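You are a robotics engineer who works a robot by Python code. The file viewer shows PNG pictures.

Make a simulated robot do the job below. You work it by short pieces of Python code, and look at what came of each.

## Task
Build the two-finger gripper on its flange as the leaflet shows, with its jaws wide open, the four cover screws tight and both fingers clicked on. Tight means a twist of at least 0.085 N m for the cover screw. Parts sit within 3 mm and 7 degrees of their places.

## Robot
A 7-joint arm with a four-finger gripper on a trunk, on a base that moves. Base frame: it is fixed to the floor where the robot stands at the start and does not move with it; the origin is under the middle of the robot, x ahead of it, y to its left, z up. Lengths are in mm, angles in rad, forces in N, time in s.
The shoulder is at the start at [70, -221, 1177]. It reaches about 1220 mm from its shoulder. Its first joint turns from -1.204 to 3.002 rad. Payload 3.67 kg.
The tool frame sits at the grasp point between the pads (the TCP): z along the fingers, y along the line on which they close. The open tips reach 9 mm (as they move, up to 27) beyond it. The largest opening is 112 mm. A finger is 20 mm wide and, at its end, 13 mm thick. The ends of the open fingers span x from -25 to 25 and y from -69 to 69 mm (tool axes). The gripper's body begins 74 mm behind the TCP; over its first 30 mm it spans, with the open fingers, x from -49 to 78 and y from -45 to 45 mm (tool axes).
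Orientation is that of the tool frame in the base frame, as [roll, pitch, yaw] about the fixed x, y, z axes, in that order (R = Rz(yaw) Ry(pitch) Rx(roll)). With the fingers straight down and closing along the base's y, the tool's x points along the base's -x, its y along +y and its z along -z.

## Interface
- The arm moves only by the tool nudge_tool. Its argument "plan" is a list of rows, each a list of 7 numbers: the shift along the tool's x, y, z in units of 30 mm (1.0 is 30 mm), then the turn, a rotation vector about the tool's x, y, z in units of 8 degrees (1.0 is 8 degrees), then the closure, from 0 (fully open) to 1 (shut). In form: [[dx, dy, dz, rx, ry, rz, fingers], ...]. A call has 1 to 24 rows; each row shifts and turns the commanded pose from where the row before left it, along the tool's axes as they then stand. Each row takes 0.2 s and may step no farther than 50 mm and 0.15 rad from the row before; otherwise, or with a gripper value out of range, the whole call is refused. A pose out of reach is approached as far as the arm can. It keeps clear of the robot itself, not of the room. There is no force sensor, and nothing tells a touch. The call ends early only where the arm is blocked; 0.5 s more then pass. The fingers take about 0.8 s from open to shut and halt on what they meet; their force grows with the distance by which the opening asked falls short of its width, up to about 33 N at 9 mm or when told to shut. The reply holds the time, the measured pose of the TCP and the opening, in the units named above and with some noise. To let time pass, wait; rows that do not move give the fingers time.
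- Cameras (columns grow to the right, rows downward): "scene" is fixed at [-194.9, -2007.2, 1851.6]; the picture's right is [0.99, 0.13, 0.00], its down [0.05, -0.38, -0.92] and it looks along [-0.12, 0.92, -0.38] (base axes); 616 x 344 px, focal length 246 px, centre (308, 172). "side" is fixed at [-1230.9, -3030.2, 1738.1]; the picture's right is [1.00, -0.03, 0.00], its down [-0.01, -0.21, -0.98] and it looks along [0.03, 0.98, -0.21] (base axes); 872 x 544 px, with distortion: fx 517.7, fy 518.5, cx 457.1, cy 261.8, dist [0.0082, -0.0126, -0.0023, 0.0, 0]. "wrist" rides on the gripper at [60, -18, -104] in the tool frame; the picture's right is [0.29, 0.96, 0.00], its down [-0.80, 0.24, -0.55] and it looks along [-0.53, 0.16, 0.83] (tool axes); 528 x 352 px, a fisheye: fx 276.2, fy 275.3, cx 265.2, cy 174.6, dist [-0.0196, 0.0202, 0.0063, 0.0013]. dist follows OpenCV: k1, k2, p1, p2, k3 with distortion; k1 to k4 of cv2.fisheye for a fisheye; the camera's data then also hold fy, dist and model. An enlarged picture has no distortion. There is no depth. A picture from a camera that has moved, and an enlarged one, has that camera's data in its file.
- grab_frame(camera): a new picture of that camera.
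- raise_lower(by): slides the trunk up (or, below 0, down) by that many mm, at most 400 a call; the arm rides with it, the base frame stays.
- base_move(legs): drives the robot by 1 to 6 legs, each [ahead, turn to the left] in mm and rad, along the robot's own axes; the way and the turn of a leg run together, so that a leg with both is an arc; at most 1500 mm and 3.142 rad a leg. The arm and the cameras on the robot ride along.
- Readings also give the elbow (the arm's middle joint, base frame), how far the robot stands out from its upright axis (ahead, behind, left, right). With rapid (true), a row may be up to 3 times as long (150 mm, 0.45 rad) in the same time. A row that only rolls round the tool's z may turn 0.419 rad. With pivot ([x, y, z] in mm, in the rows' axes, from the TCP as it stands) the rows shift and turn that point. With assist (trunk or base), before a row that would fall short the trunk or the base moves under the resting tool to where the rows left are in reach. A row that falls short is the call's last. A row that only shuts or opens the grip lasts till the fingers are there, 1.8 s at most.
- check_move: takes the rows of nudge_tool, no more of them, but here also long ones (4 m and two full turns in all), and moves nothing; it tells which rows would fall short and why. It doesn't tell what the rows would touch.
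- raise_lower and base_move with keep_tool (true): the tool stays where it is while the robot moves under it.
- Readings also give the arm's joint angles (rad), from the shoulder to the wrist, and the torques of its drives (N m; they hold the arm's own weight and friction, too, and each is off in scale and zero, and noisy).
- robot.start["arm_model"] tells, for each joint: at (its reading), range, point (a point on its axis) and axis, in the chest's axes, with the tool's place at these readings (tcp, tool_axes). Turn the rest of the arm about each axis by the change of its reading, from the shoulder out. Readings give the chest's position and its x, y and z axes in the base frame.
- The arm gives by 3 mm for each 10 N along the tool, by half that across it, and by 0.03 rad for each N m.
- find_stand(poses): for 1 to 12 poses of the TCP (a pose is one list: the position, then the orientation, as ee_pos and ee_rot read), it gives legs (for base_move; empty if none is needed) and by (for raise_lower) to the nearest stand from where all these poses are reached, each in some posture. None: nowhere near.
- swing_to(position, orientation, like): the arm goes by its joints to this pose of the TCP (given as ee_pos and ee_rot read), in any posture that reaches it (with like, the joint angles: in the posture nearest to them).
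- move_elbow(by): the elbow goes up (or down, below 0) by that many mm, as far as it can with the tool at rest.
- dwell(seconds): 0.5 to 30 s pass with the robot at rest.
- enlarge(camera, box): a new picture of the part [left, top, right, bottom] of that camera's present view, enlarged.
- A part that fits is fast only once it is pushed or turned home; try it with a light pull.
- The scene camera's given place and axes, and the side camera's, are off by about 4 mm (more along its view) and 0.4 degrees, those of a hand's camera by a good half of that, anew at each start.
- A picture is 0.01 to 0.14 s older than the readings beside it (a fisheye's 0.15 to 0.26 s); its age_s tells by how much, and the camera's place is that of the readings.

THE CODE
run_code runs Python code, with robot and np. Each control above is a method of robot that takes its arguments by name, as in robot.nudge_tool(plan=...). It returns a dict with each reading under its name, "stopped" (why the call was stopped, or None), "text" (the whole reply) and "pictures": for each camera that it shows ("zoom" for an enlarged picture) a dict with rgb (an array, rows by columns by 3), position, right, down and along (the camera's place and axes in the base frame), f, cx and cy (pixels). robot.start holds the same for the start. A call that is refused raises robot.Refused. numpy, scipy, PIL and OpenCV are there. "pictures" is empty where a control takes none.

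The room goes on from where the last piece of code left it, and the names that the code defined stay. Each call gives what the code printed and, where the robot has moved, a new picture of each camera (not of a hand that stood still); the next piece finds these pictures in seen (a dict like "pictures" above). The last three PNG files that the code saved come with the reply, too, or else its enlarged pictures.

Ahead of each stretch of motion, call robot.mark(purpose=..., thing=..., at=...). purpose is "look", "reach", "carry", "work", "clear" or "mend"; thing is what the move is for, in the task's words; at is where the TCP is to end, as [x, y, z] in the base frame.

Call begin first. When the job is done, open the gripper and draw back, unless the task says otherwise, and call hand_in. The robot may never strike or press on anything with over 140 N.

Request:
begin()

```text
The code runs in /workdir/runs/start0.
time_s: 0.0
ee_pos: [424.4, 333.3, 1208.5]
ee_rot: [-3.141, 0.0, -3.141]
gripper_width: 112.0
joint angles: [2.25, -0.084, 1.524, 1.733, 2.232, 1.381, -1.408]
joint torques: [32.32, 13.5, 15.11, -9.34, -0.15, 0.0, 0.11]
elbow: [470.9, -143.9, 1497.8]
trunk travel left (down, up): [-625.0, 215.0]
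robot x, y, heading: [-2.6, 1.2, -0.002]
stands out: [561.0, 280.0, 410.0, 300.0]
chest position: [0.1, -0.5, 1178.1]
chest axes: [[1.0, 0.0, -0.0002], [0.0, 1.0, 0.0], [0.0002, 0.0, 1.0]]
at 0 s; pictures: scene, wrist, side
```

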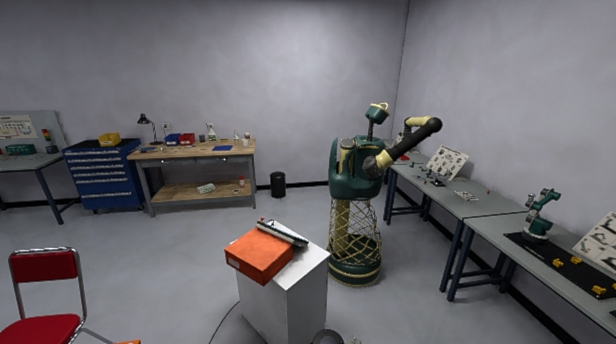

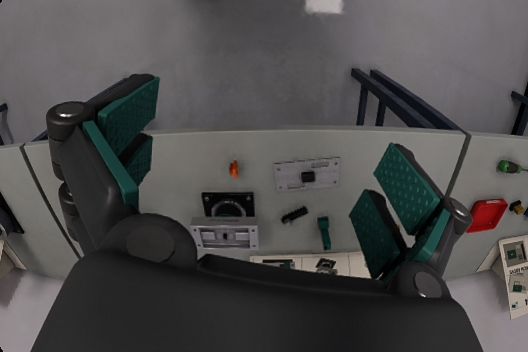

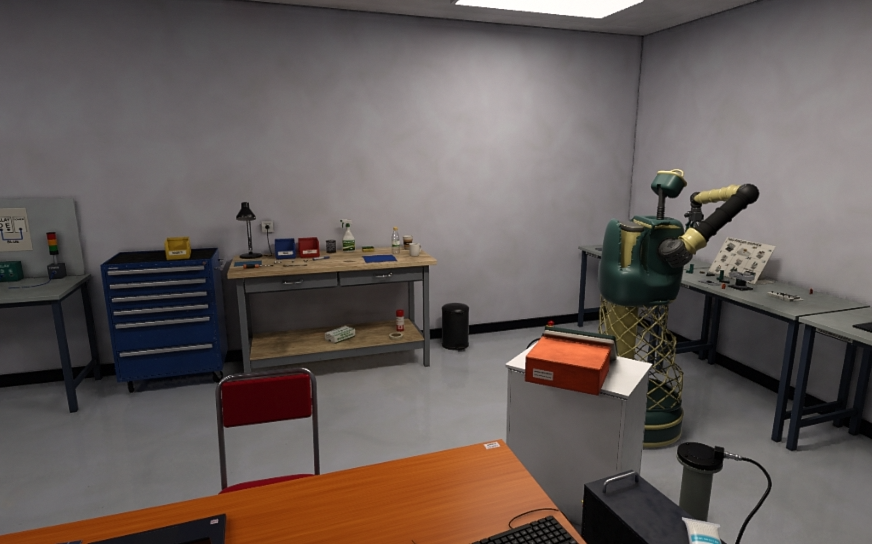

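```python
print({k:(v if k not in('pictures',) else list(v)) for k,v in robot.start.items()})
for c,p in robot.start['pictures'].items():
    print(c,{k:v for k,v in p.items() if k!='rgb'})
r=robot.enlarge(camera='side',box=[690,220,835,310])
r=robot.enlarge(camera='scene',box=[400,130,503,210])
r=robot.enlarge(camera='wrist',box=[170,140,370,290])
print(r['text']); print({k:v for k,v in r['pictures']['zoom'].items() if k!='rgb'})
```

```text
{'stopped': None, 'text': 'time_s: 0.0\nee_pos: [424.4, 333.3, 1208.5]\nee_rot: [-3.141, 0.0, -3.141]\ngripper_width: 112.0\njoint angles: [2.25, -0.084, 1.524, 1.733, 2.232, 1.381, -1.408]\njoint torques: [32.32, 13.5, 15.11, -9.34, -0.15, 0.0, 0.11]\nelbow: [470.9, -143.9, 1497.8]\ntrunk travel left (down, up): [-625.0, 215.0]\nrobot x, y, heading: [-2.6, 1.2, -0.002]\nstands out: [561.0, 280.0, 410.0, 300.0]\nchest position: [0.1, -0.5, 1178.1]\nchest axes: [[1.0, 0.0, -0.0002], [0.0, 1.0, 0.0], [0.0002, 0.0, 1.0]]', 'time_s': 0.0, 'ee_pos': [424.4, 333.3, 1208.5], 'ee_rot': [-3.141, 0.0, -3.141], 'gripper_width': 112.0, 'joint angles': [2.25, -0.084, 1.524, 1.733, 2.232, 1.381, -1.408], 'joint torques': [32.32, 13.5, 15.11, -9.34, -0.15, 0.0, 0.11], 'elbow': [470.9, -143.9, 1497.8], 'trunk travel left (down, up)': [-625.0, 215.0], 'robot x, y, heading': [-2.6, 1.2, -0.002], 'stands out': [561.0, 280.0, 410.0, 300.0], 'chest position': [0.1, -0.5, 1178.1], 'chest axes': [[1.0, 0.0, -0.0002], [0.0, 1.0, 0.0], [0.0002, 0.0, 1.0]], 'pictures': ['scene', 'wrist', 'side'], 'arm_model': {'at': [2.24955, -0.08325, 1.5235, 1.73224, 2.2321, 1.38125, -1.40778], 'range': [[-1.15192, 2.96706], [-0.40143, 2.56563], [-2.56563, 2.56563], [0.03491, 2.51327], [-2.86234, 2.86234], [-2.00713, 2.00713], [-3.00197, 3.00197]], 'point': [[69.8, -136.1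, 0.1], [69.8, -221.4, 0.1], [190.8, -208.5, 97.7], [471.8, -141.8, 322.3], [475.1, 15.9, 315.4], [423.2, 332.2, 253.9], [423.2, 332.2, 198.9]], 'axis': [[0.0, -1.0, 0.0], [0.628, 0.0, -0.7782], [0.7755, 0.0832, 0.6258], [-0.6304, 0.0471, 0.7749], [-0.1592, 0.9691, -0.1884], [-0.9868, -0.1622, -0.0002], [0.0002, 0.0001, -1.0]], 'slides': [False, False, False, False, False, False, False], 'tcp': [423.2, 332.3, 32.4], 'tool_axes': [[-1.0, 0.0001, -0.0002], [0.0001, 1.0, 0.0001], [0.0002, 0.0001, -1.0]]}}
scene {'position': array([ -194.9, -2007.2,  1851.6]), 'right': array([0.991 , 0.1338, 0.    ]), 'down': array([ 0.051 , -0.3775, -0.9246]), 'along': array([-0.1238,  0.9163, -0.381 ]), 'f': 245.5, 'cx': 308.0, 'cy': 172.0, 'age_s': 0.034}
wrist {'position': array([ 363.9,  314.2, 1313.4]), 'right': array([-0.2894,  0.9572, -0.    ]), 'down': array([0.7976, 0.2411, 0.5528]), 'along': array([ 0.5292,  0.16  , -0.8333]), 'f': 276.2, 'cx': 265.2, 'cy': 174.6, 'fy': 275.3, 'dist': array([-0.0196,  0.0202,  0.0063,  0.0013]), 'model': 'fisheye', 'age_s': 0.169}
side {'position': array([-1230.9, -3030.2,  1738.1]), 'right': array([ 0.9996, -0.0273,  0.    ]), 'down': array([-0.0058, -0.2137, -0.9769]), 'along': array([ 0.0267,  0.9765, -0.2138]), 'f': 517.7, 'cx': 457.1, 'cy': 261.8, 'fy': 518.5, 'dist': array([ 0.0082, -0.0126, -0.0023,  0.    ,  0.    ]), 'model': 'radial', 'age_s': 0.028}
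2.35 times; it has an f, cx and cy of its own
{'position': array([ 363.9,  314.2, 1313.4]), 'right': array([-0.2894,  0.9572, -0.    ]), 'down': array([0.7976, 0.2411, 0.5528]), 'along': array([ 0.5292,  0.16  , -0.8333]), 'f': 649.7, 'cx': 249.7, 'cy': 153.5, 'age_s': 0.169}
at 0 s; pictures: 002_zoom.png, 003_zoom.png, 004_zoom.png
```

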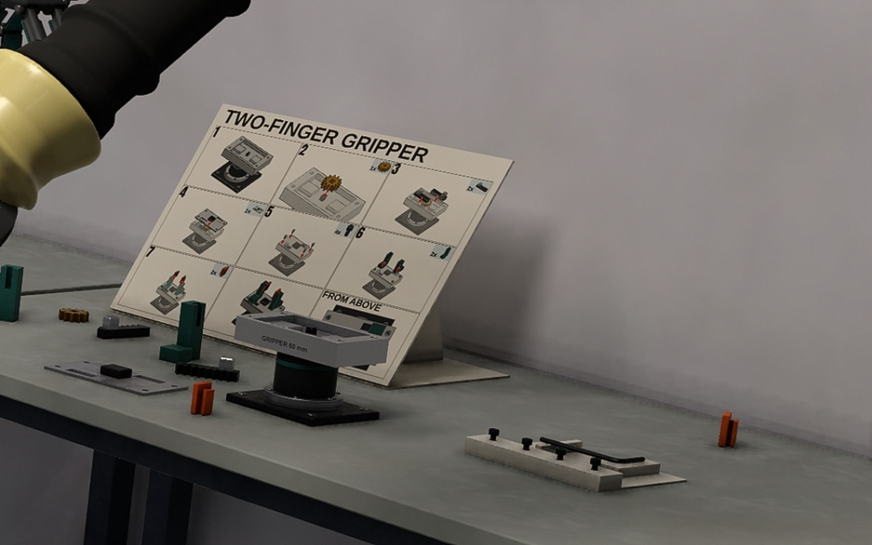

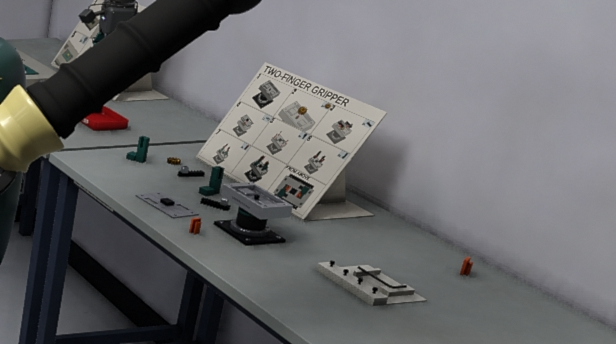

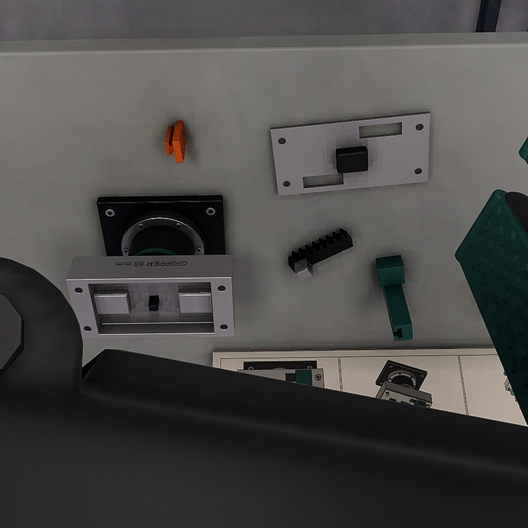

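```python
from PIL import Image
import cv2
def zoom(cam,box,name=None,scale=1):
    r=robot.enlarge(camera=cam,box=box)
    p=r['pictures']['zoom']
    if name:
        im=Image.fromarray(p['rgb'])
        if scale!=1: im=im.resize((int(im.width*scale),int(im.height*scale)),Image.BICUBIC)
        im.save(name)
    return p
p=zoom('side',[705,232,780,290],'a.png',1.5)
print(p['rgb'].shape,p['f'])
p=zoom('side',[720,240,760,265],'b.png',1.5)
print(p['rgb'].shape,p['f'])
p=zoom('scene',[428,138,472,172],'c.png',2)
print(p['rgb'].shape,p['f'])
```

```text
(545, 872, 3) 4862.7
(545, 872, 3) 7791.7
(344, 616, 3) 2484.4
at 0 s; pictures: a.png, b.png, c.png
```

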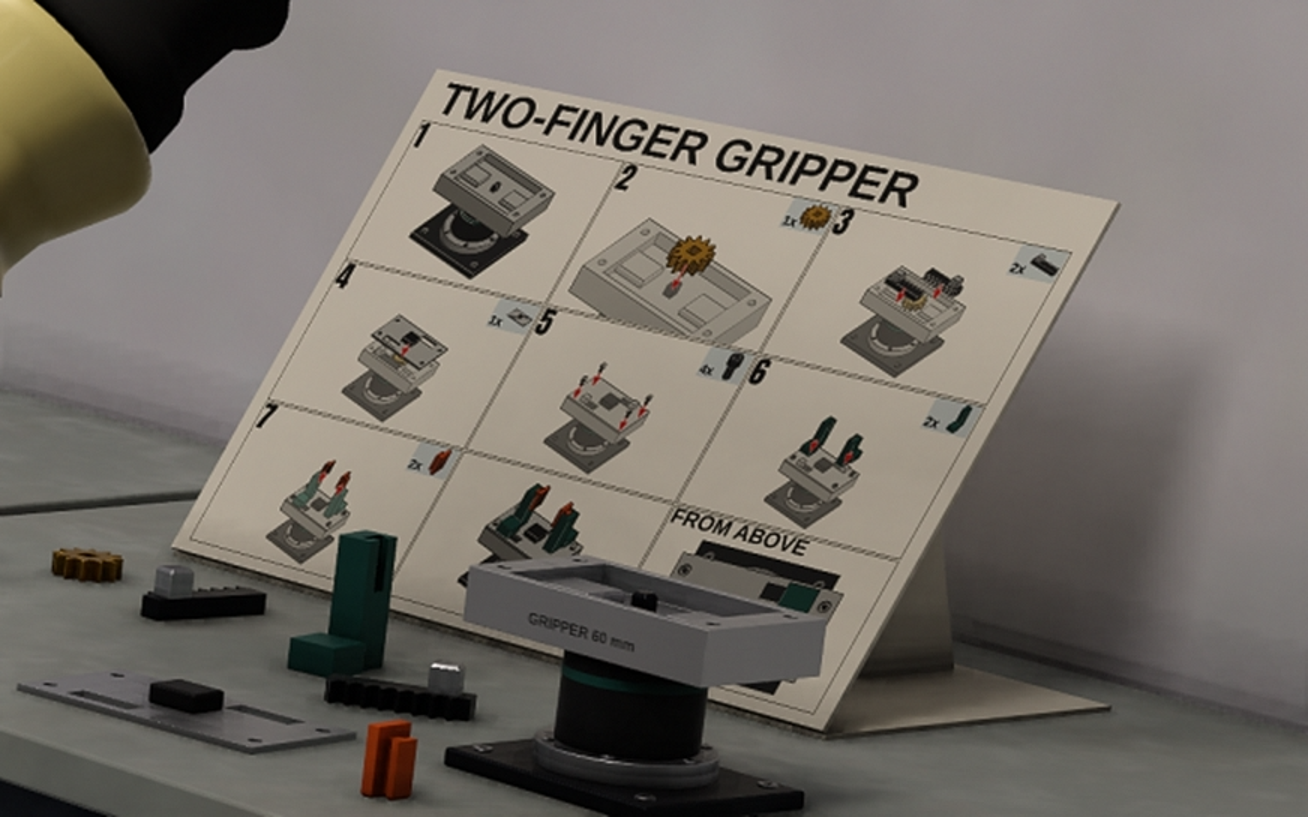

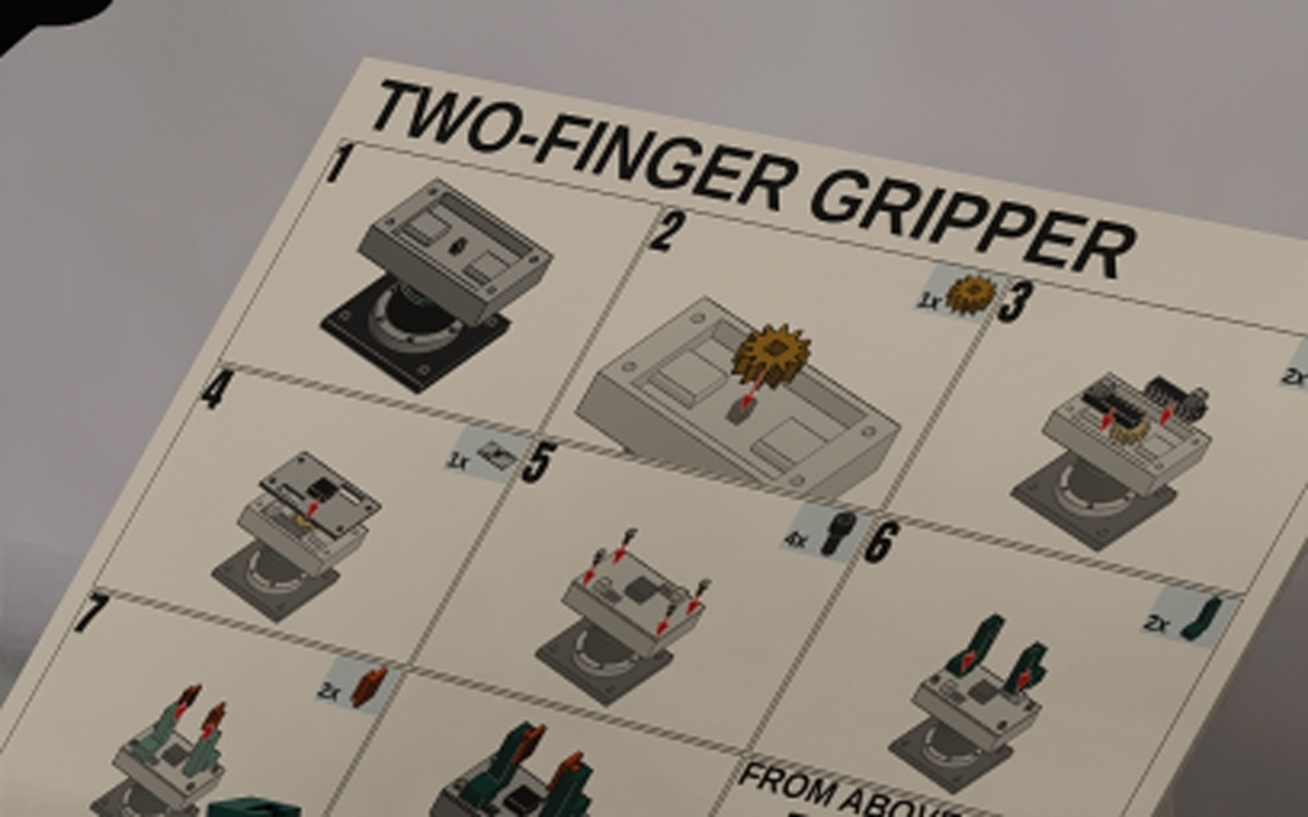

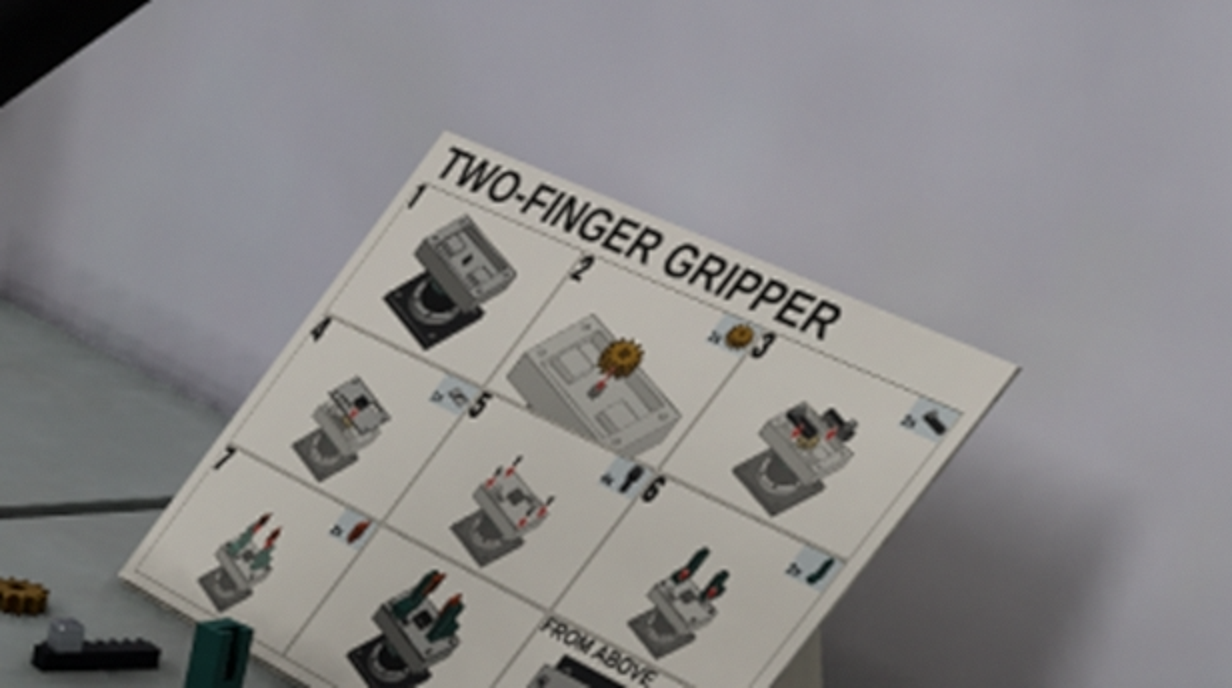

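```python
from scipy.spatial.transform import Rotation as Rot
from scipy.optimize import least_squares
np.set_printoptions(precision=2,suppress=True,linewidth=160)
def ray(p,u,v):
    f=p['f']; fy=p.get('fy',f)
    x=(u-p['cx'])/f; y=(v-p['cy'])/fy
    m=p.get('model')
    if m=='fisheye':
        q=cv2.fisheye.undistortPoints(np.array([[[x,y]]],float),np.eye(3),np.array(p['dist'],float))[0,0]; x,y=q
    elif m=='radial':
        q=cv2.undistortPoints(np.array([[[x,y]]],float),np.eye(3),np.array(p['dist'],float))[0,0]; x,y=q
    d=x*np.array(p['right'])+y*np.array(p['down'])+np.array(p['along'])
    return np.array(p['position'],float),d/np.linalg.norm(d)
def proj(p,P):
    P=np.atleast_2d(np.array(P,float))-p['position']
    c=np.stack([P@p['right'],P@p['down'],P@p['along']],1)
    x=c[:,0]/c[:,2]; y=c[:,1]/c[:,2]
    if p.get('model')=='fisheye':
        r=np.hypot(c[:,0],c[:,1]); th=np.arctan2(r,c[:,2]); k=p['dist']
        td=th*(1+k[0]*th**2+k[1]*th**4+k[2]*th**6+k[3]*th**8)
        x=c[:,0]/np.maximum(r,1e-9)*td; y=c[:,1]/np.maximum(r,1e-9)*td
    elif p.get('model')=='radial':
        k=p['dist']; r2=x*x+y*y; s=1+k[0]*r2+k[1]*r2**2+k[4]*r2**3
        x,y=x*s+2*k[2]*x*y+k[3]*(r2+2*x*x),y*s+k[2]*(r2+2*y*y)+2*k[3]*x*y
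    return np.stack([x*p['f']+p['cx'],y*p.get('fy',p['f'])+p['cy']],1).squeeze()
def onz(p,u,v,z):
    o,d=ray(p,u,v); return o+d*(z-o[2])/d[2]
def tri(obs):
    A=np.zeros((3,3));b=np.zeros(3);rs=[]
    for p,u,v in obs:
        o,d=ray(p,u,v);M=np.eye(3)-np.outer(d,d);A+=M;b+=M@o;rs.append((o,M))
    P=np.linalg.solve(A,b)
    return P,[round(float(np.linalg.norm(M@(P-o))),2) for o,M in rs]
S0=zoom('side',[690,220,835,310],'a.png',1.5)
W0=zoom('wrist',[185,150,350,260],'b.png',2)
C0=zoom('scene',[400,150,490,200],'c.png',2)
print(W0['rgb'].shape,W0['f'])
```

```text
(528, 528, 3) 825.5
at 0 s; pictures: a.png, b.png, c.png
```

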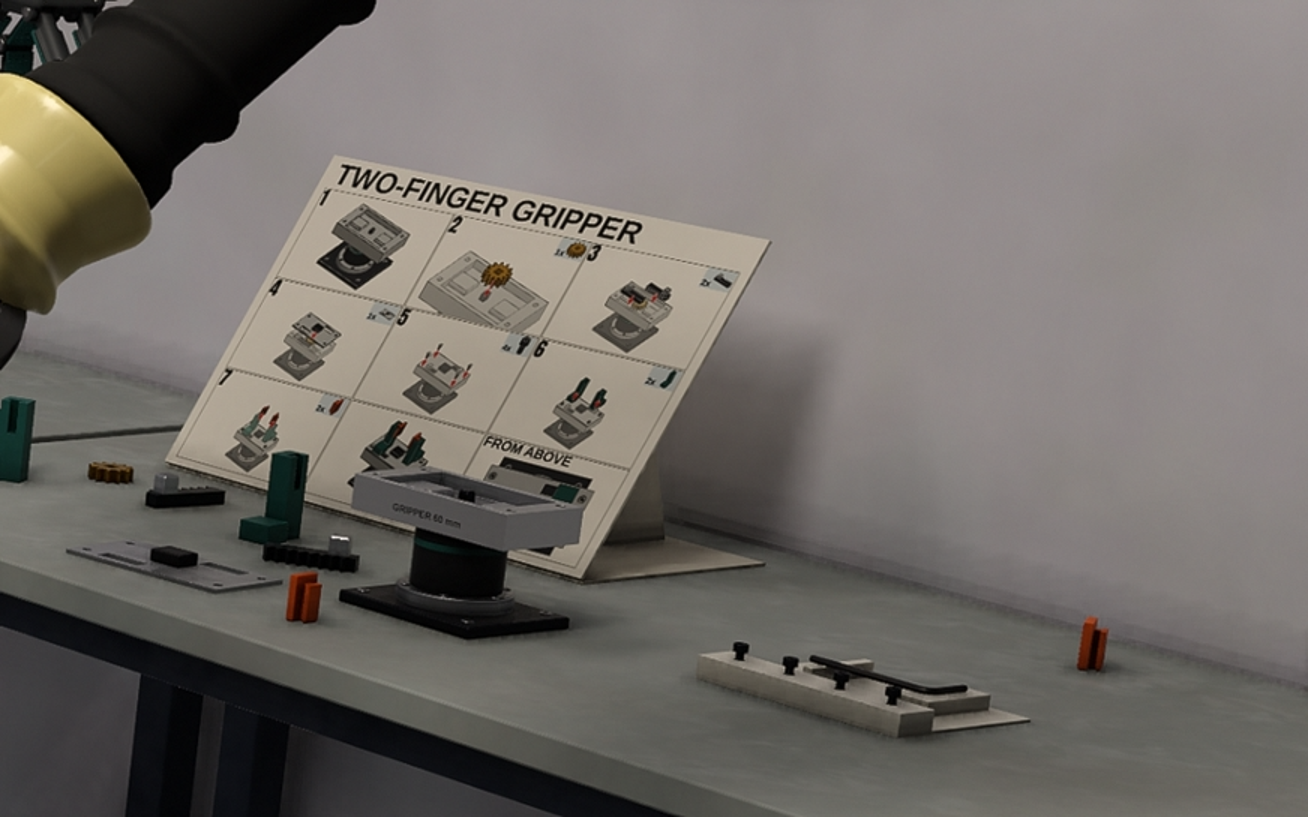

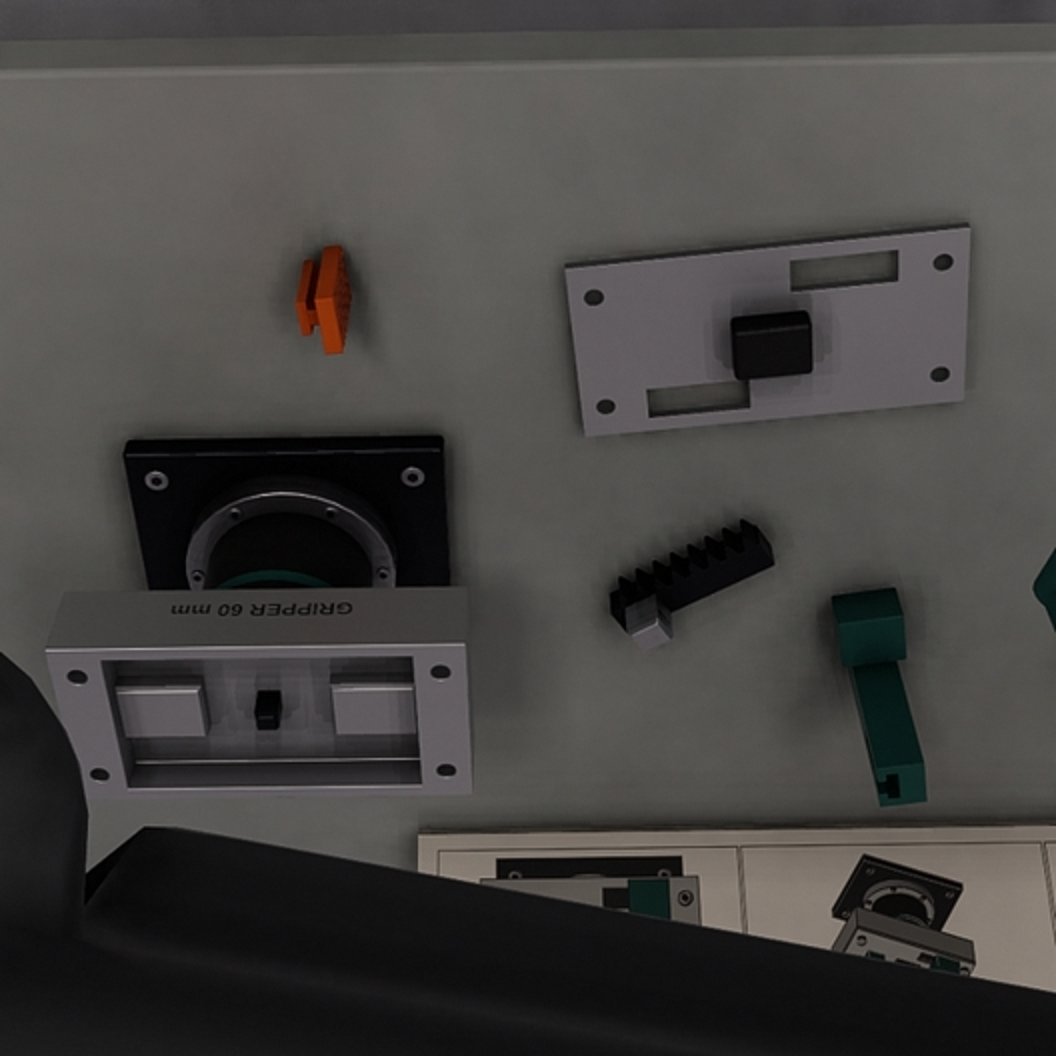

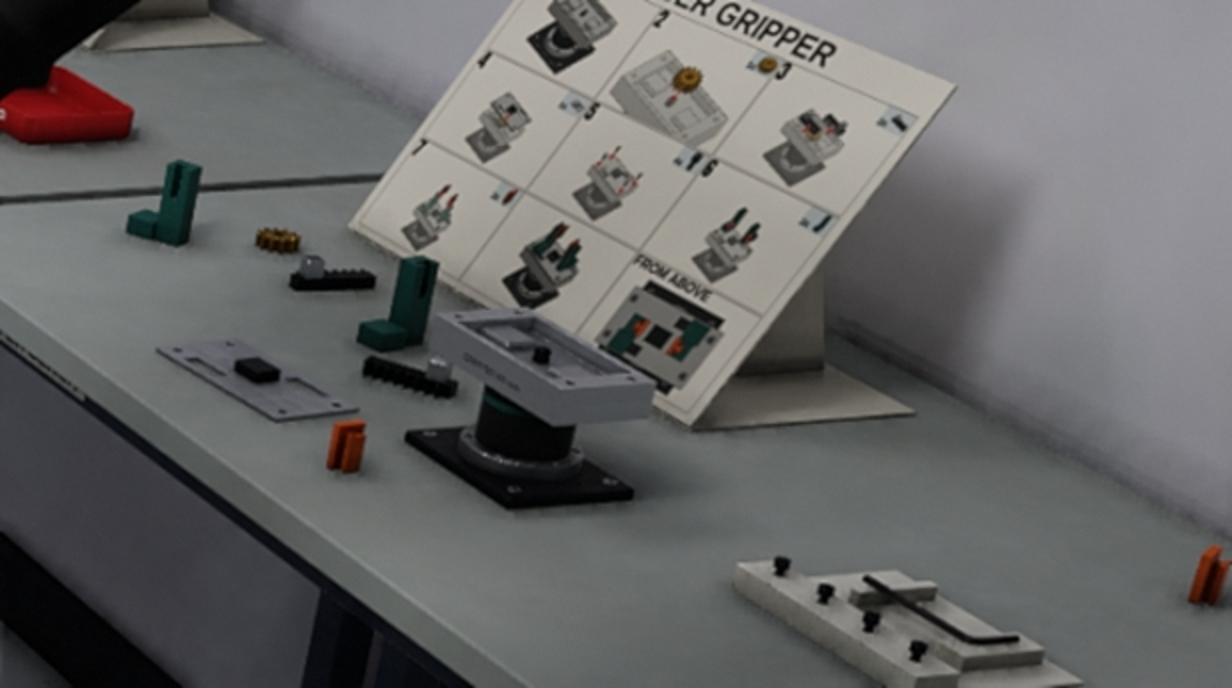

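```python
def T3(w=None,s=None,c=None):
    o=[]
    if w:o.append((W0,w[0]/2,w[1]/2))
    if s:o.append((S0,s[0]/1.5,s[1]/1.5))
    if c:o.append((C0,c[0]/2,c[1]/2))
    return tri(o)
print('cover',T3((970,225),(66,551),(157,348)),T3((566,266),(215,592),(277,419)),T3((585,435),(281,582),(359,409)))
print('shaft',T3((268,718),(467,492),(542,351)))
print('housing',T3((468,645),(353,474),(438,315)),T3((47,650),(506,516),(558,392)),T3(None,(583,505),(654,383)))
print('baseplate',T3((443,440),(340,597),(405,437)),T3((124,445),(468,632),(508,503)))
z=770
for n,(u,v) in dict(pinion=(111,478),rack1=(185,502),finger1=(10,480),finger2=(280,540),rack2=(312,566),pad1=(303,620),pad2=(1092,668),scr1=(740,660),scr4=(893,705),leafL=(165,463),leafR=(582,582)).items():
    print(n,[onz(S0,u/1.5,v/1.5,zz) for zz in (750,800)])
for n,s,c in [('pinion',(111,472),(278,239)),('rack1 stud',(165,476),(312,259)),('finger1',(17,400),(184,163)),('finger2',(290,453),(418,259)),('pad2',(1088,620),(1212,549)),('scr1',(741,645),(782,560)),('scr4',(893,688),(918,645)),('leafL',(165,463),(348,228)),('leafR',(582,582),(693,428)),('leafTR',(770,240),(955,85))]:
    print(n,T3(None,s,c))
```

```text
cover (array([594.75, 553.07, 805.13]), [2.27, 10.24, 10.83]) (array([649.58, 421.79, 806.17]), [3.96, 9.33, 11.03]) (array([717.92, 451.86, 805.97]), [5.49, 9.27, 11.44])
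shaft (array([799.61, 357.39, 900.79]), [6.78, 9.53, 11.62])
housing (array([745.29, 415.29, 901.32]), [6.49, 8.47, 10.41]) (array([784.48, 279.03, 902.53]), [8.69, 9.71, 12.6]) (array([829.76, 259.04, 915.22]), [9.03, 9.03])
baseplate (array([735.36, 400.02, 807.44]), [5.08, 9.76, 11.74]) (array([768.99, 284.  , 811.39]), [5.72, 9.63, 11.8])
pinion [array([866.46, 997.17, 750.  ]), array([760.32, 793.37, 800.  ])]
rack1 [array([887.69, 906.56, 750.  ]), array([780.48, 707.35, 800.  ])]
finger1 [array([771.91, 992.1 , 750.  ]), array([670.56, 788.56, 800.  ])]
finger2 [array([900.62, 771.12, 750.  ]), array([792.76, 578.76, 800.  ])]
rack2 [array([881.44, 684.1 , 750.  ]), array([774.55, 496.15, 800.  ])]
pad1 [array([783.79, 516.45, 750.  ]), array([681.84, 336.99, 800.  ])]
pad2 [array([1317.67,  362.25,  750.  ]), array([1188.71,  190.58,  800.  ])]
scr1 [array([1060.52,  391.83,  750.  ]), array([944.57, 218.67, 800.  ])]
scr4 [array([1098.55,  267.38,  750.  ]), array([980.67, 100.52, 800.  ])]
leafL [array([ 944.24, 1053.29,  750.  ]), array([834.17, 846.66, 800.  ])]
leafR [array([1076.37,  626.75,  750.  ]), array([959.62, 441.7 , 800.  ])]
pinion (array([733.59, 756.85, 822.59]), [9.84, 9.84])
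rack1 stud (array([732.11, 666.13, 840.62]), [9.46, 9.46])
finger1 (array([648.74, 759.57, 885.04]), [9.67, 9.67])
finger2 (array([771.02, 553.31, 886.77]), [9.86, 9.86])
pad2 (array([1176.79,  200.77,  840.22]), [10.24, 10.24])
scr1 (array([884.67, 144.9 , 839.78]), [10.0, 10.0])
scr4 (array([920.66,  32.12, 839.43]), [9.61, 9.61])
leafL (array([802.84, 801.35, 819.18]), [9.7, 9.7])
leafR (array([938.6 , 422.99, 812.87]), [10.17, 10.17])
leafTR (array([1063.44,  440.12, 1079.77]), [9.85, 9.85])
at 0 s; pictures: none, as the robot has not moved
```

```python
for i in range(4):
    r=robot.grab_frame(camera='wrist'); p=r['pictures']['wrist']
    print(r['text'][:200].replace('\n',' | '), p['position'],np.round(p['right'],4).tolist(),np.round(p['along'],4).tolist())
Image.fromarray(p['rgb']).resize((1584,1056),Image.BICUBIC).save('a.png')
zoom('side',[670,180,740,260],'b.png',1.2)
zoom('scene',[380,110,440,165],'c.png',1.6)
print(onz(W0,0,35,805),onz(W0,528,24,805))
print([m for m in dir(robot) if not m.startswith('_')])
```

```text
taken [ 363.9  314.2 1313.4] [-0.2894, 0.9572, -0.0] [0.5292, 0.16, -0.8333]
taken [ 363.9  314.2 1313.4] [-0.2894, 0.9572, -0.0] [0.5292, 0.16, -0.8333]
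taken [ 363.9  314.2 1313.4] [-0.2894, 0.9572, -0.0] [0.5292, 0.16, -0.8333]
taken [ 363.9  314.2 1313.4] [-0.2894, 0.9572, -0.0] [0.5292, 0.16, -0.8333]
[636.57 217.65 805.  ] [527.12 552.22 805.  ]
['Refused', 'start']
at 0 s; pictures: a.png, b.png, c.png
```

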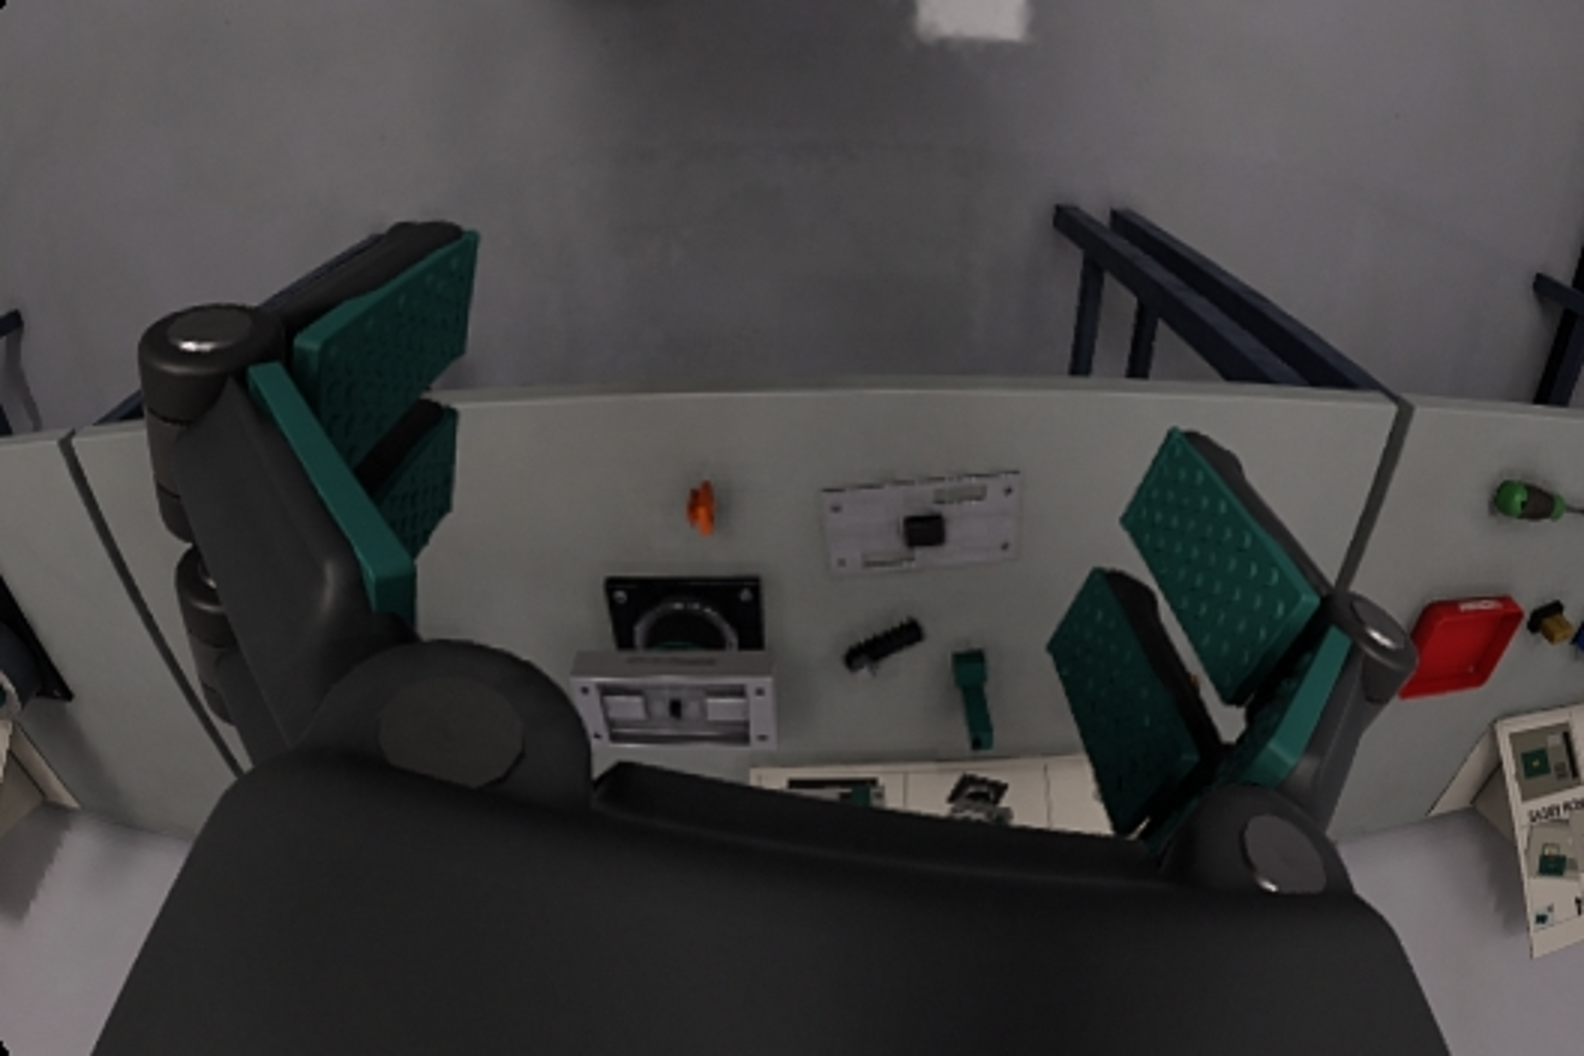

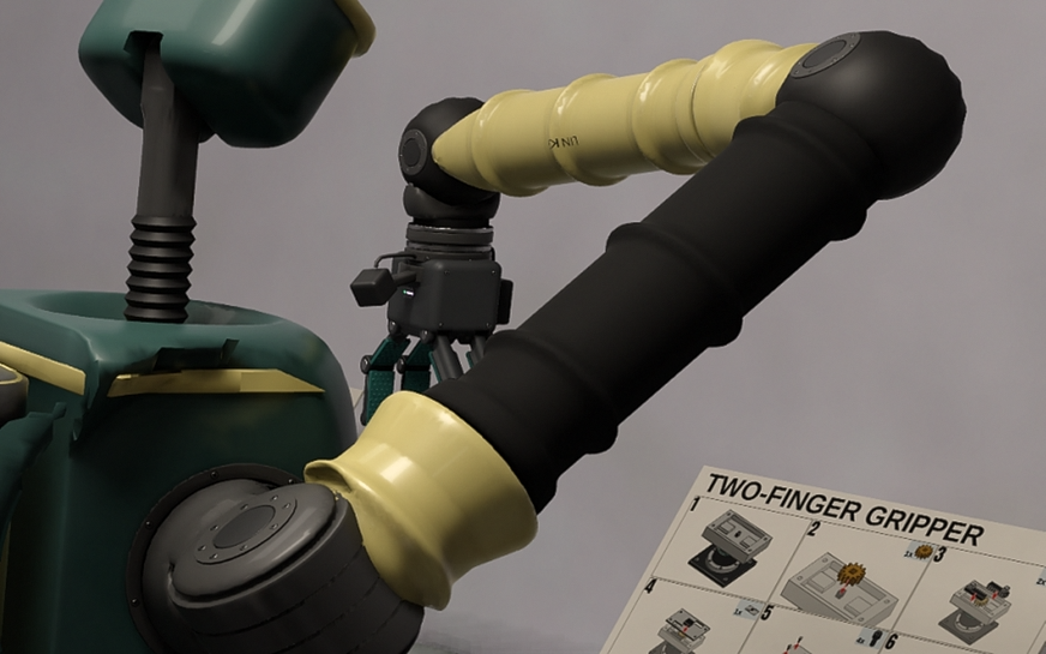

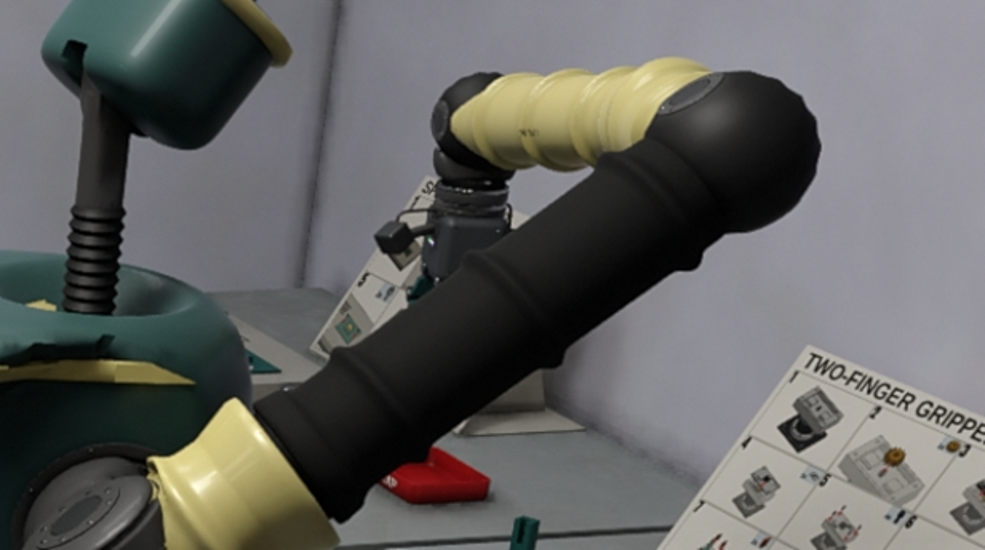

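```python
zoom('scene',[434,166,456,184],'a.png',2)
zoom('side',[762,284,808,305],'b.png',1.5)
zoom('side',[688,258,736,292],'c.png',1.5)
```

```text
at 0 s; pictures: a.png, b.png, c.png
```

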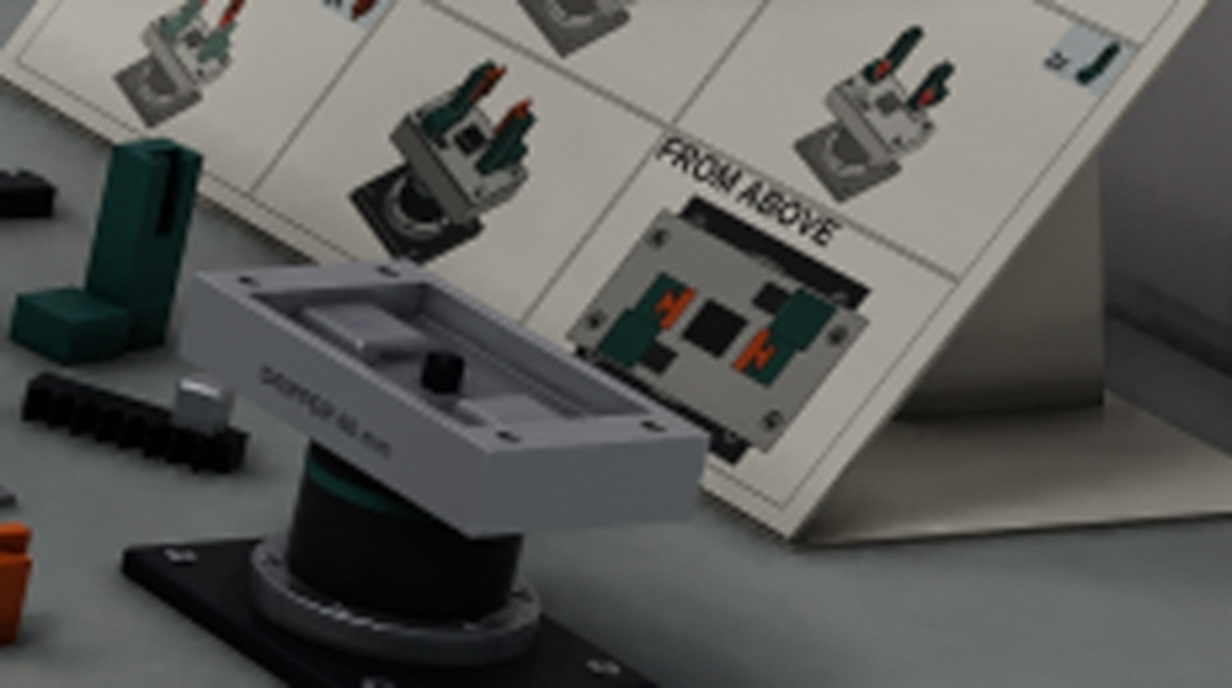

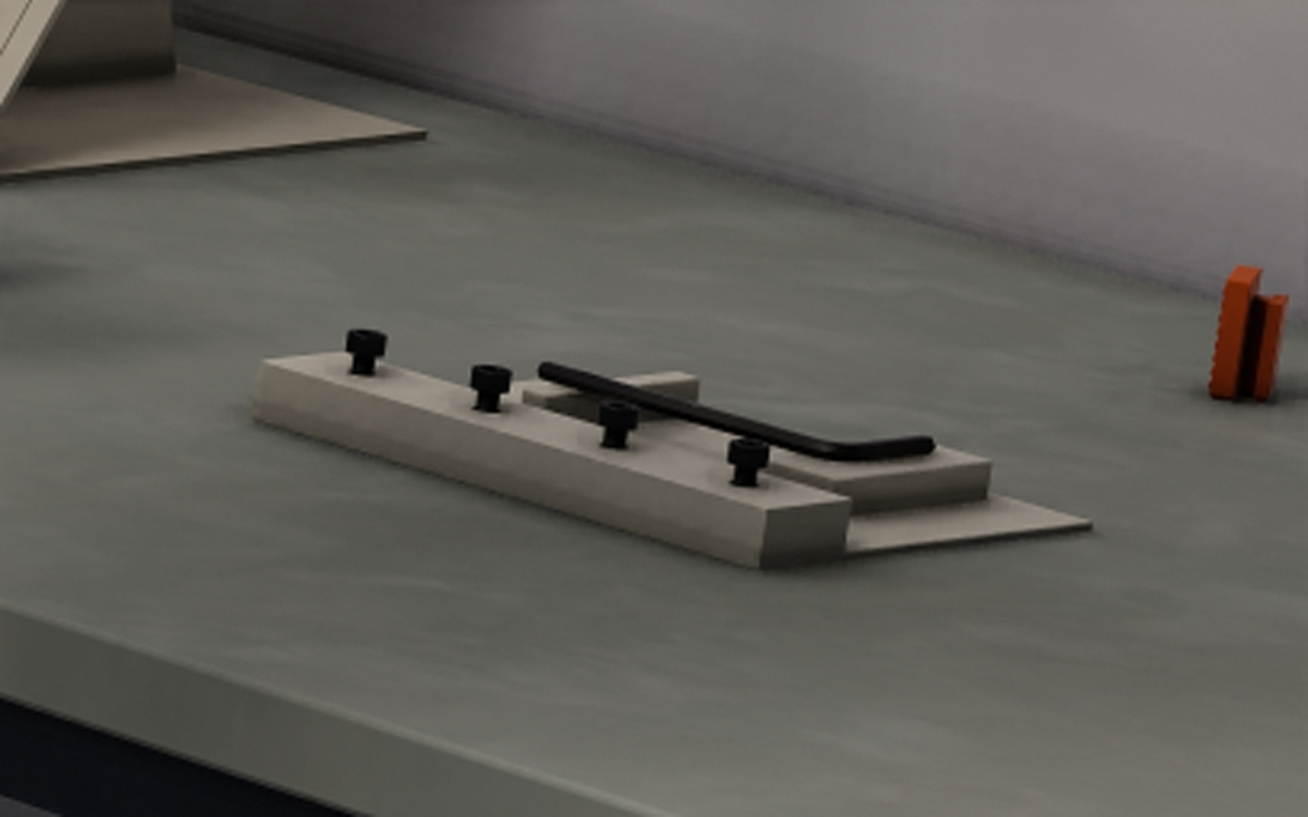

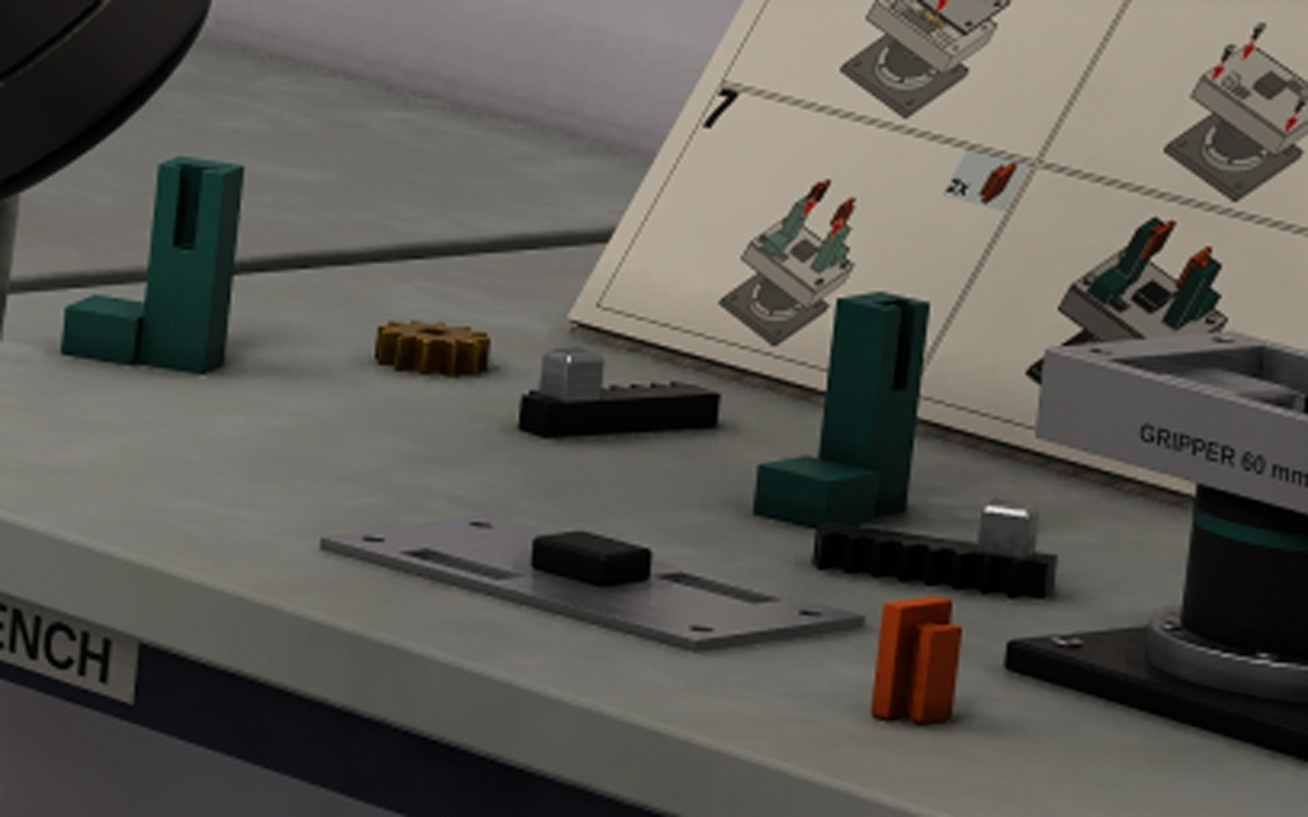

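```python
AM=robot.start['arm_model']
q0=np.array(AM['at']);AP=np.array(AM['point']);AX=np.array(AM['axis']);AX/=np.linalg.norm(AX,axis=1)[:,None];RG=np.array(AM['range'])
def fk(q):
    R=np.eye(3);t=np.zeros(3);pts=[]
    for i in range(7):
        pts.append(R@AP[i]+t)
        Ri=Rot.from_rotvec(AX[i]*(q[i]-q0[i])).as_matrix()
        t=t+R@(AP[i]-Ri@AP[i]);R=R@Ri
    return R@np.array(AM['tcp'])+t,R@np.array(AM['tool_axes']).T,np.array(pts)
R0=np.diag([-1.,1,-1])
def Rz(a): return Rot.from_euler('z',a,degrees=True).as_matrix()
def Rd(psi): return Rz(psi)@R0
def ik(P,R,stand,qs,ez=None):
    x,y,h,cz=stand; Rc=Rz(np.degrees(h)); Pl=Rc.T@(np.array(P)-[x,y,cz]); Rl=Rc.T@R
    def f(q):
        p,r,pts=fk(q)
        return np.r_[(p-Pl),300*Rot.from_matrix(r@Rl.T).as_rotvec(),0.3*(q-qs)]
    s=least_squares(f,np.clip(qs,RG[:,0]+.01,RG[:,1]-.01),bounds=(RG[:,0],RG[:,1]))
    return s.x,np.linalg.norm(s.fun[:6]),Rc@fk(s.x)[2][3]+[x,y,cz]
TH=18.0
U=np.array([np.cos(np.radians(TH)),np.sin(np.radians(TH)),0]);V=np.array([-U[1],U[0],0]);Z=np.array([0,0,1.])
def uv(u,v,z=0): return u*U+v*V+z*Z
def touv(P): P=np.array(P);return np.array([P@U,P@V,P[2]])
targets=dict(hous=(871,92,910),pin=(934,496,830),fin1=(853,522,870),cover=(777,273,830),pad1=(731,99,840),pad2=(1184,-174,840),scr=(885,-254,850))
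for st in [(250,350,18),(260,300,34),(210,256,60)]:
    b=uv(st[0],st[1]); stand=(b[0],b[1],np.radians(st[2]),1178)
    print(st,b)
    for n,t in targets.items():
        q,e,el=ik(uv(*t),Rd(18),stand,q0); print('  ',n,q,round(e,2),touv(el))
poses=[list(uv(*t))+list(Rot.from_matrix(Rd(18)).as_euler('xyz')) for t in targets.values()]
print(robot.find_stand(poses=[[float(x) for x in p] for p in poses])['text'])
```

```text
(250, 350, 18) [129.61 410.12   0.  ]
   hous [ 2.    0.97  0.94  2.12  1.65  1.22 -2.08] 0.0 [ 617.1  -284.16 1292.13]
   pin [ 1.8   0.14  1.03  1.67  1.78  1.06 -1.74] 0.0 [ 829.26   85.23 1279.7 ]
   fin1 [ 1.88  0.12  1.07  1.83  1.78  1.06 -1.56] 0.0 [ 820.42   99.83 1320.61]
   cover [ 1.89  0.6   0.91  2.26  1.48  1.04 -1.55] 0.0 [ 750.39 -139.65 1298.06]
   pad1 [ 1.96  1.07  0.82  2.41  1.39  1.16 -1.83] 0.0 [ 582.32 -314.66 1257.85]
   pad2 [ 1.64  0.75  1.12  0.95  1.86  1.28 -3.  ] 0.0 [ 721.28 -203.67 1190.73]
   scr [ 1.89  1.4   1.    1.77  1.57  1.31 -2.79] 0.0 [ 437.12 -379.02 1195.91]
(260, 300, 34) [154.57 365.66   0.  ]
   hous [ 1.97  1.34  1.02  2.28  1.53  1.39 -1.95] 0.0 [ 664.1  -334.06 1217.76]
   pin [ 1.84  0.38  0.97  1.79  1.73  1.04 -1.57] 0.0 [ 896.59   79.38 1289.85]
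   fin1 [ 1.91  0.33  1.    1.93  1.74  1.05 -1.4 ] 0.0 [ 888.01  102.96 1325.94]
   cover [ 1.9   0.84  0.87  2.38  1.39  1.1  -1.36] 0.0 [ 831.5  -150.41 1274.08]
   pad1 [ 0.99  1.44  1.83  2.51  1.29  1.45 -1.78] 14.85 [ 617.51 -359.08 1128.66]
   pad2 [ 1.8   1.17  0.98  1.26  1.78  1.24 -2.83] 0.0 [ 738.2  -278.53 1209.96]
   scr [ 1.71  1.83  1.25  1.95  1.47  1.41 -2.73] 0.0 [ 437.75 -411.94 1153.56]
(210, 256, 60) [120.61 308.36   0.  ]
   hous [ 1.74  1.92  1.33  2.32  1.47  1.55 -2.  ] 0.0 [ 638.3  -329.26 1144.22]
   pin [ 1.91  0.91  0.86  1.89  1.65  1.09 -1.52] 0.0 [ 918.25   67.2  1269.83]
   fin1 [ 1.97  0.85  0.88  2.03  1.65  1.12 -1.34] 0.0 [ 915.3    91.32 1297.46]
   cover [ 1.8   1.48  0.99  2.45  1.3   1.33 -1.41] 0.0 [ 814.62 -190.53 1176.07]
   pad1 [ 2.76  0.7  -0.7   2.51  1.27  0.23 -1.45] 30.1 [ 771.2   -13.19 1522.2 ]
   pad2 [ 2.97  1.22 -0.67  1.29  2.25  0.94 -3.  ] 3.42 [ 783.53 -194.01 1326.1 ]
   scr [ 2.38  0.7  -1.29  1.94  1.07 -0.65 -1.56] 0.0 [ 848.92   47.99 1444.55]
legs: [[0.0, 0.785], [424.3, 0.0], [0.0, -0.785]]
by: 0.0
at 0 s; pictures: scene, wrist, side
```

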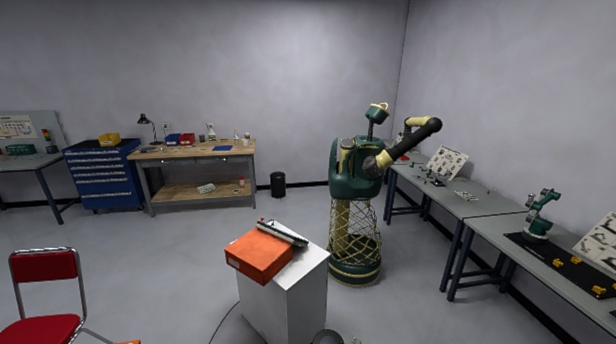

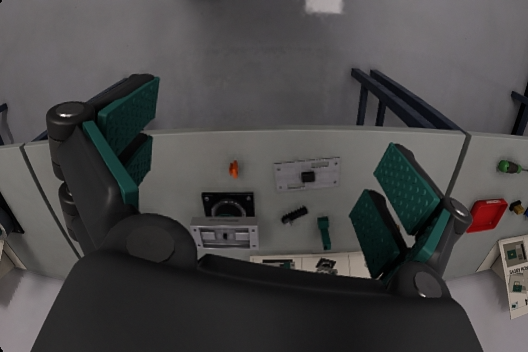

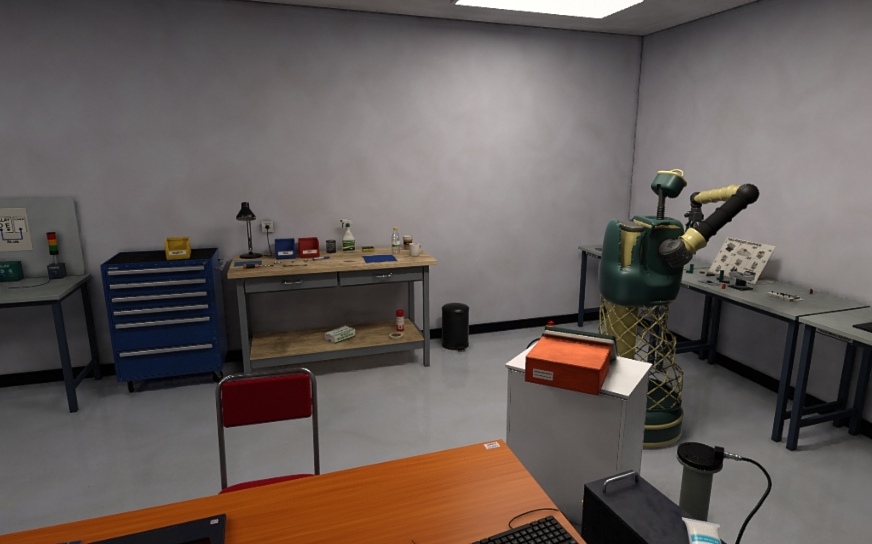

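```python
def arcs(legs):
    x=y=h=0
    for L,a in legs:
        c=L*np.sinc(a/2/np.pi); x+=c*np.cos(h+a/2); y+=c*np.sin(h+a/2); h+=a
    return x,y,h
b=uv(265,255); hd=np.radians(18)
s=least_squares(lambda p:np.array(arcs([(p[0],p[1]),(p[0],hd-p[1])])[:2])-b[:2],[220,1.9]).x
legs=[[float(s[0]),float(s[1])],[float(s[0]),float(hd-s[1])]]
print(legs,arcs(legs))
robot.mark(purpose='reach',thing='pinion (drive to a stand at the bench)',at=[float(x) for x in uv(689,588,1208)])
r=robot.base_move(legs=legs); print(r['text'])
LAST=r
```

```text
[[213.56835006983442, 1.99954725649846], [213.56835006983442, -1.6853879911394807]] (np.float64(173.23064325260412), np.float64(324.4089151646252), 0.3141592653589793)
time_s: 9.4
ee_pos: [459.0, 780.8, 1210.4]
ee_rot: [3.142, 0.0, -2.797]
gripper_width: 112.0
joint angles: [2.248, -0.084, 1.525, 1.731, 2.231, 1.382, -1.408]
joint torques: [32.32, 13.84, 15.31, -9.23, -0.05, -0.03, 0.09]
elbow: [663.5, 353.0, 1496.5]
trunk travel left (down, up): [-625.0, 215.0]
robot x, y, heading: [174.9, 326.4, 0.342]
stands out: [561.0, 280.0, 410.0, 300.0]
chest position: [172.8, 325.0, 1176.8]
chest axes: [[0.9413, 0.3377, -0.0003], [-0.3377, 0.9413, 0.0003], [0.0004, -0.0002, 1.0]]
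cut short: leg 1, 2
at 9 s; pictures: scene, wrist, side
```

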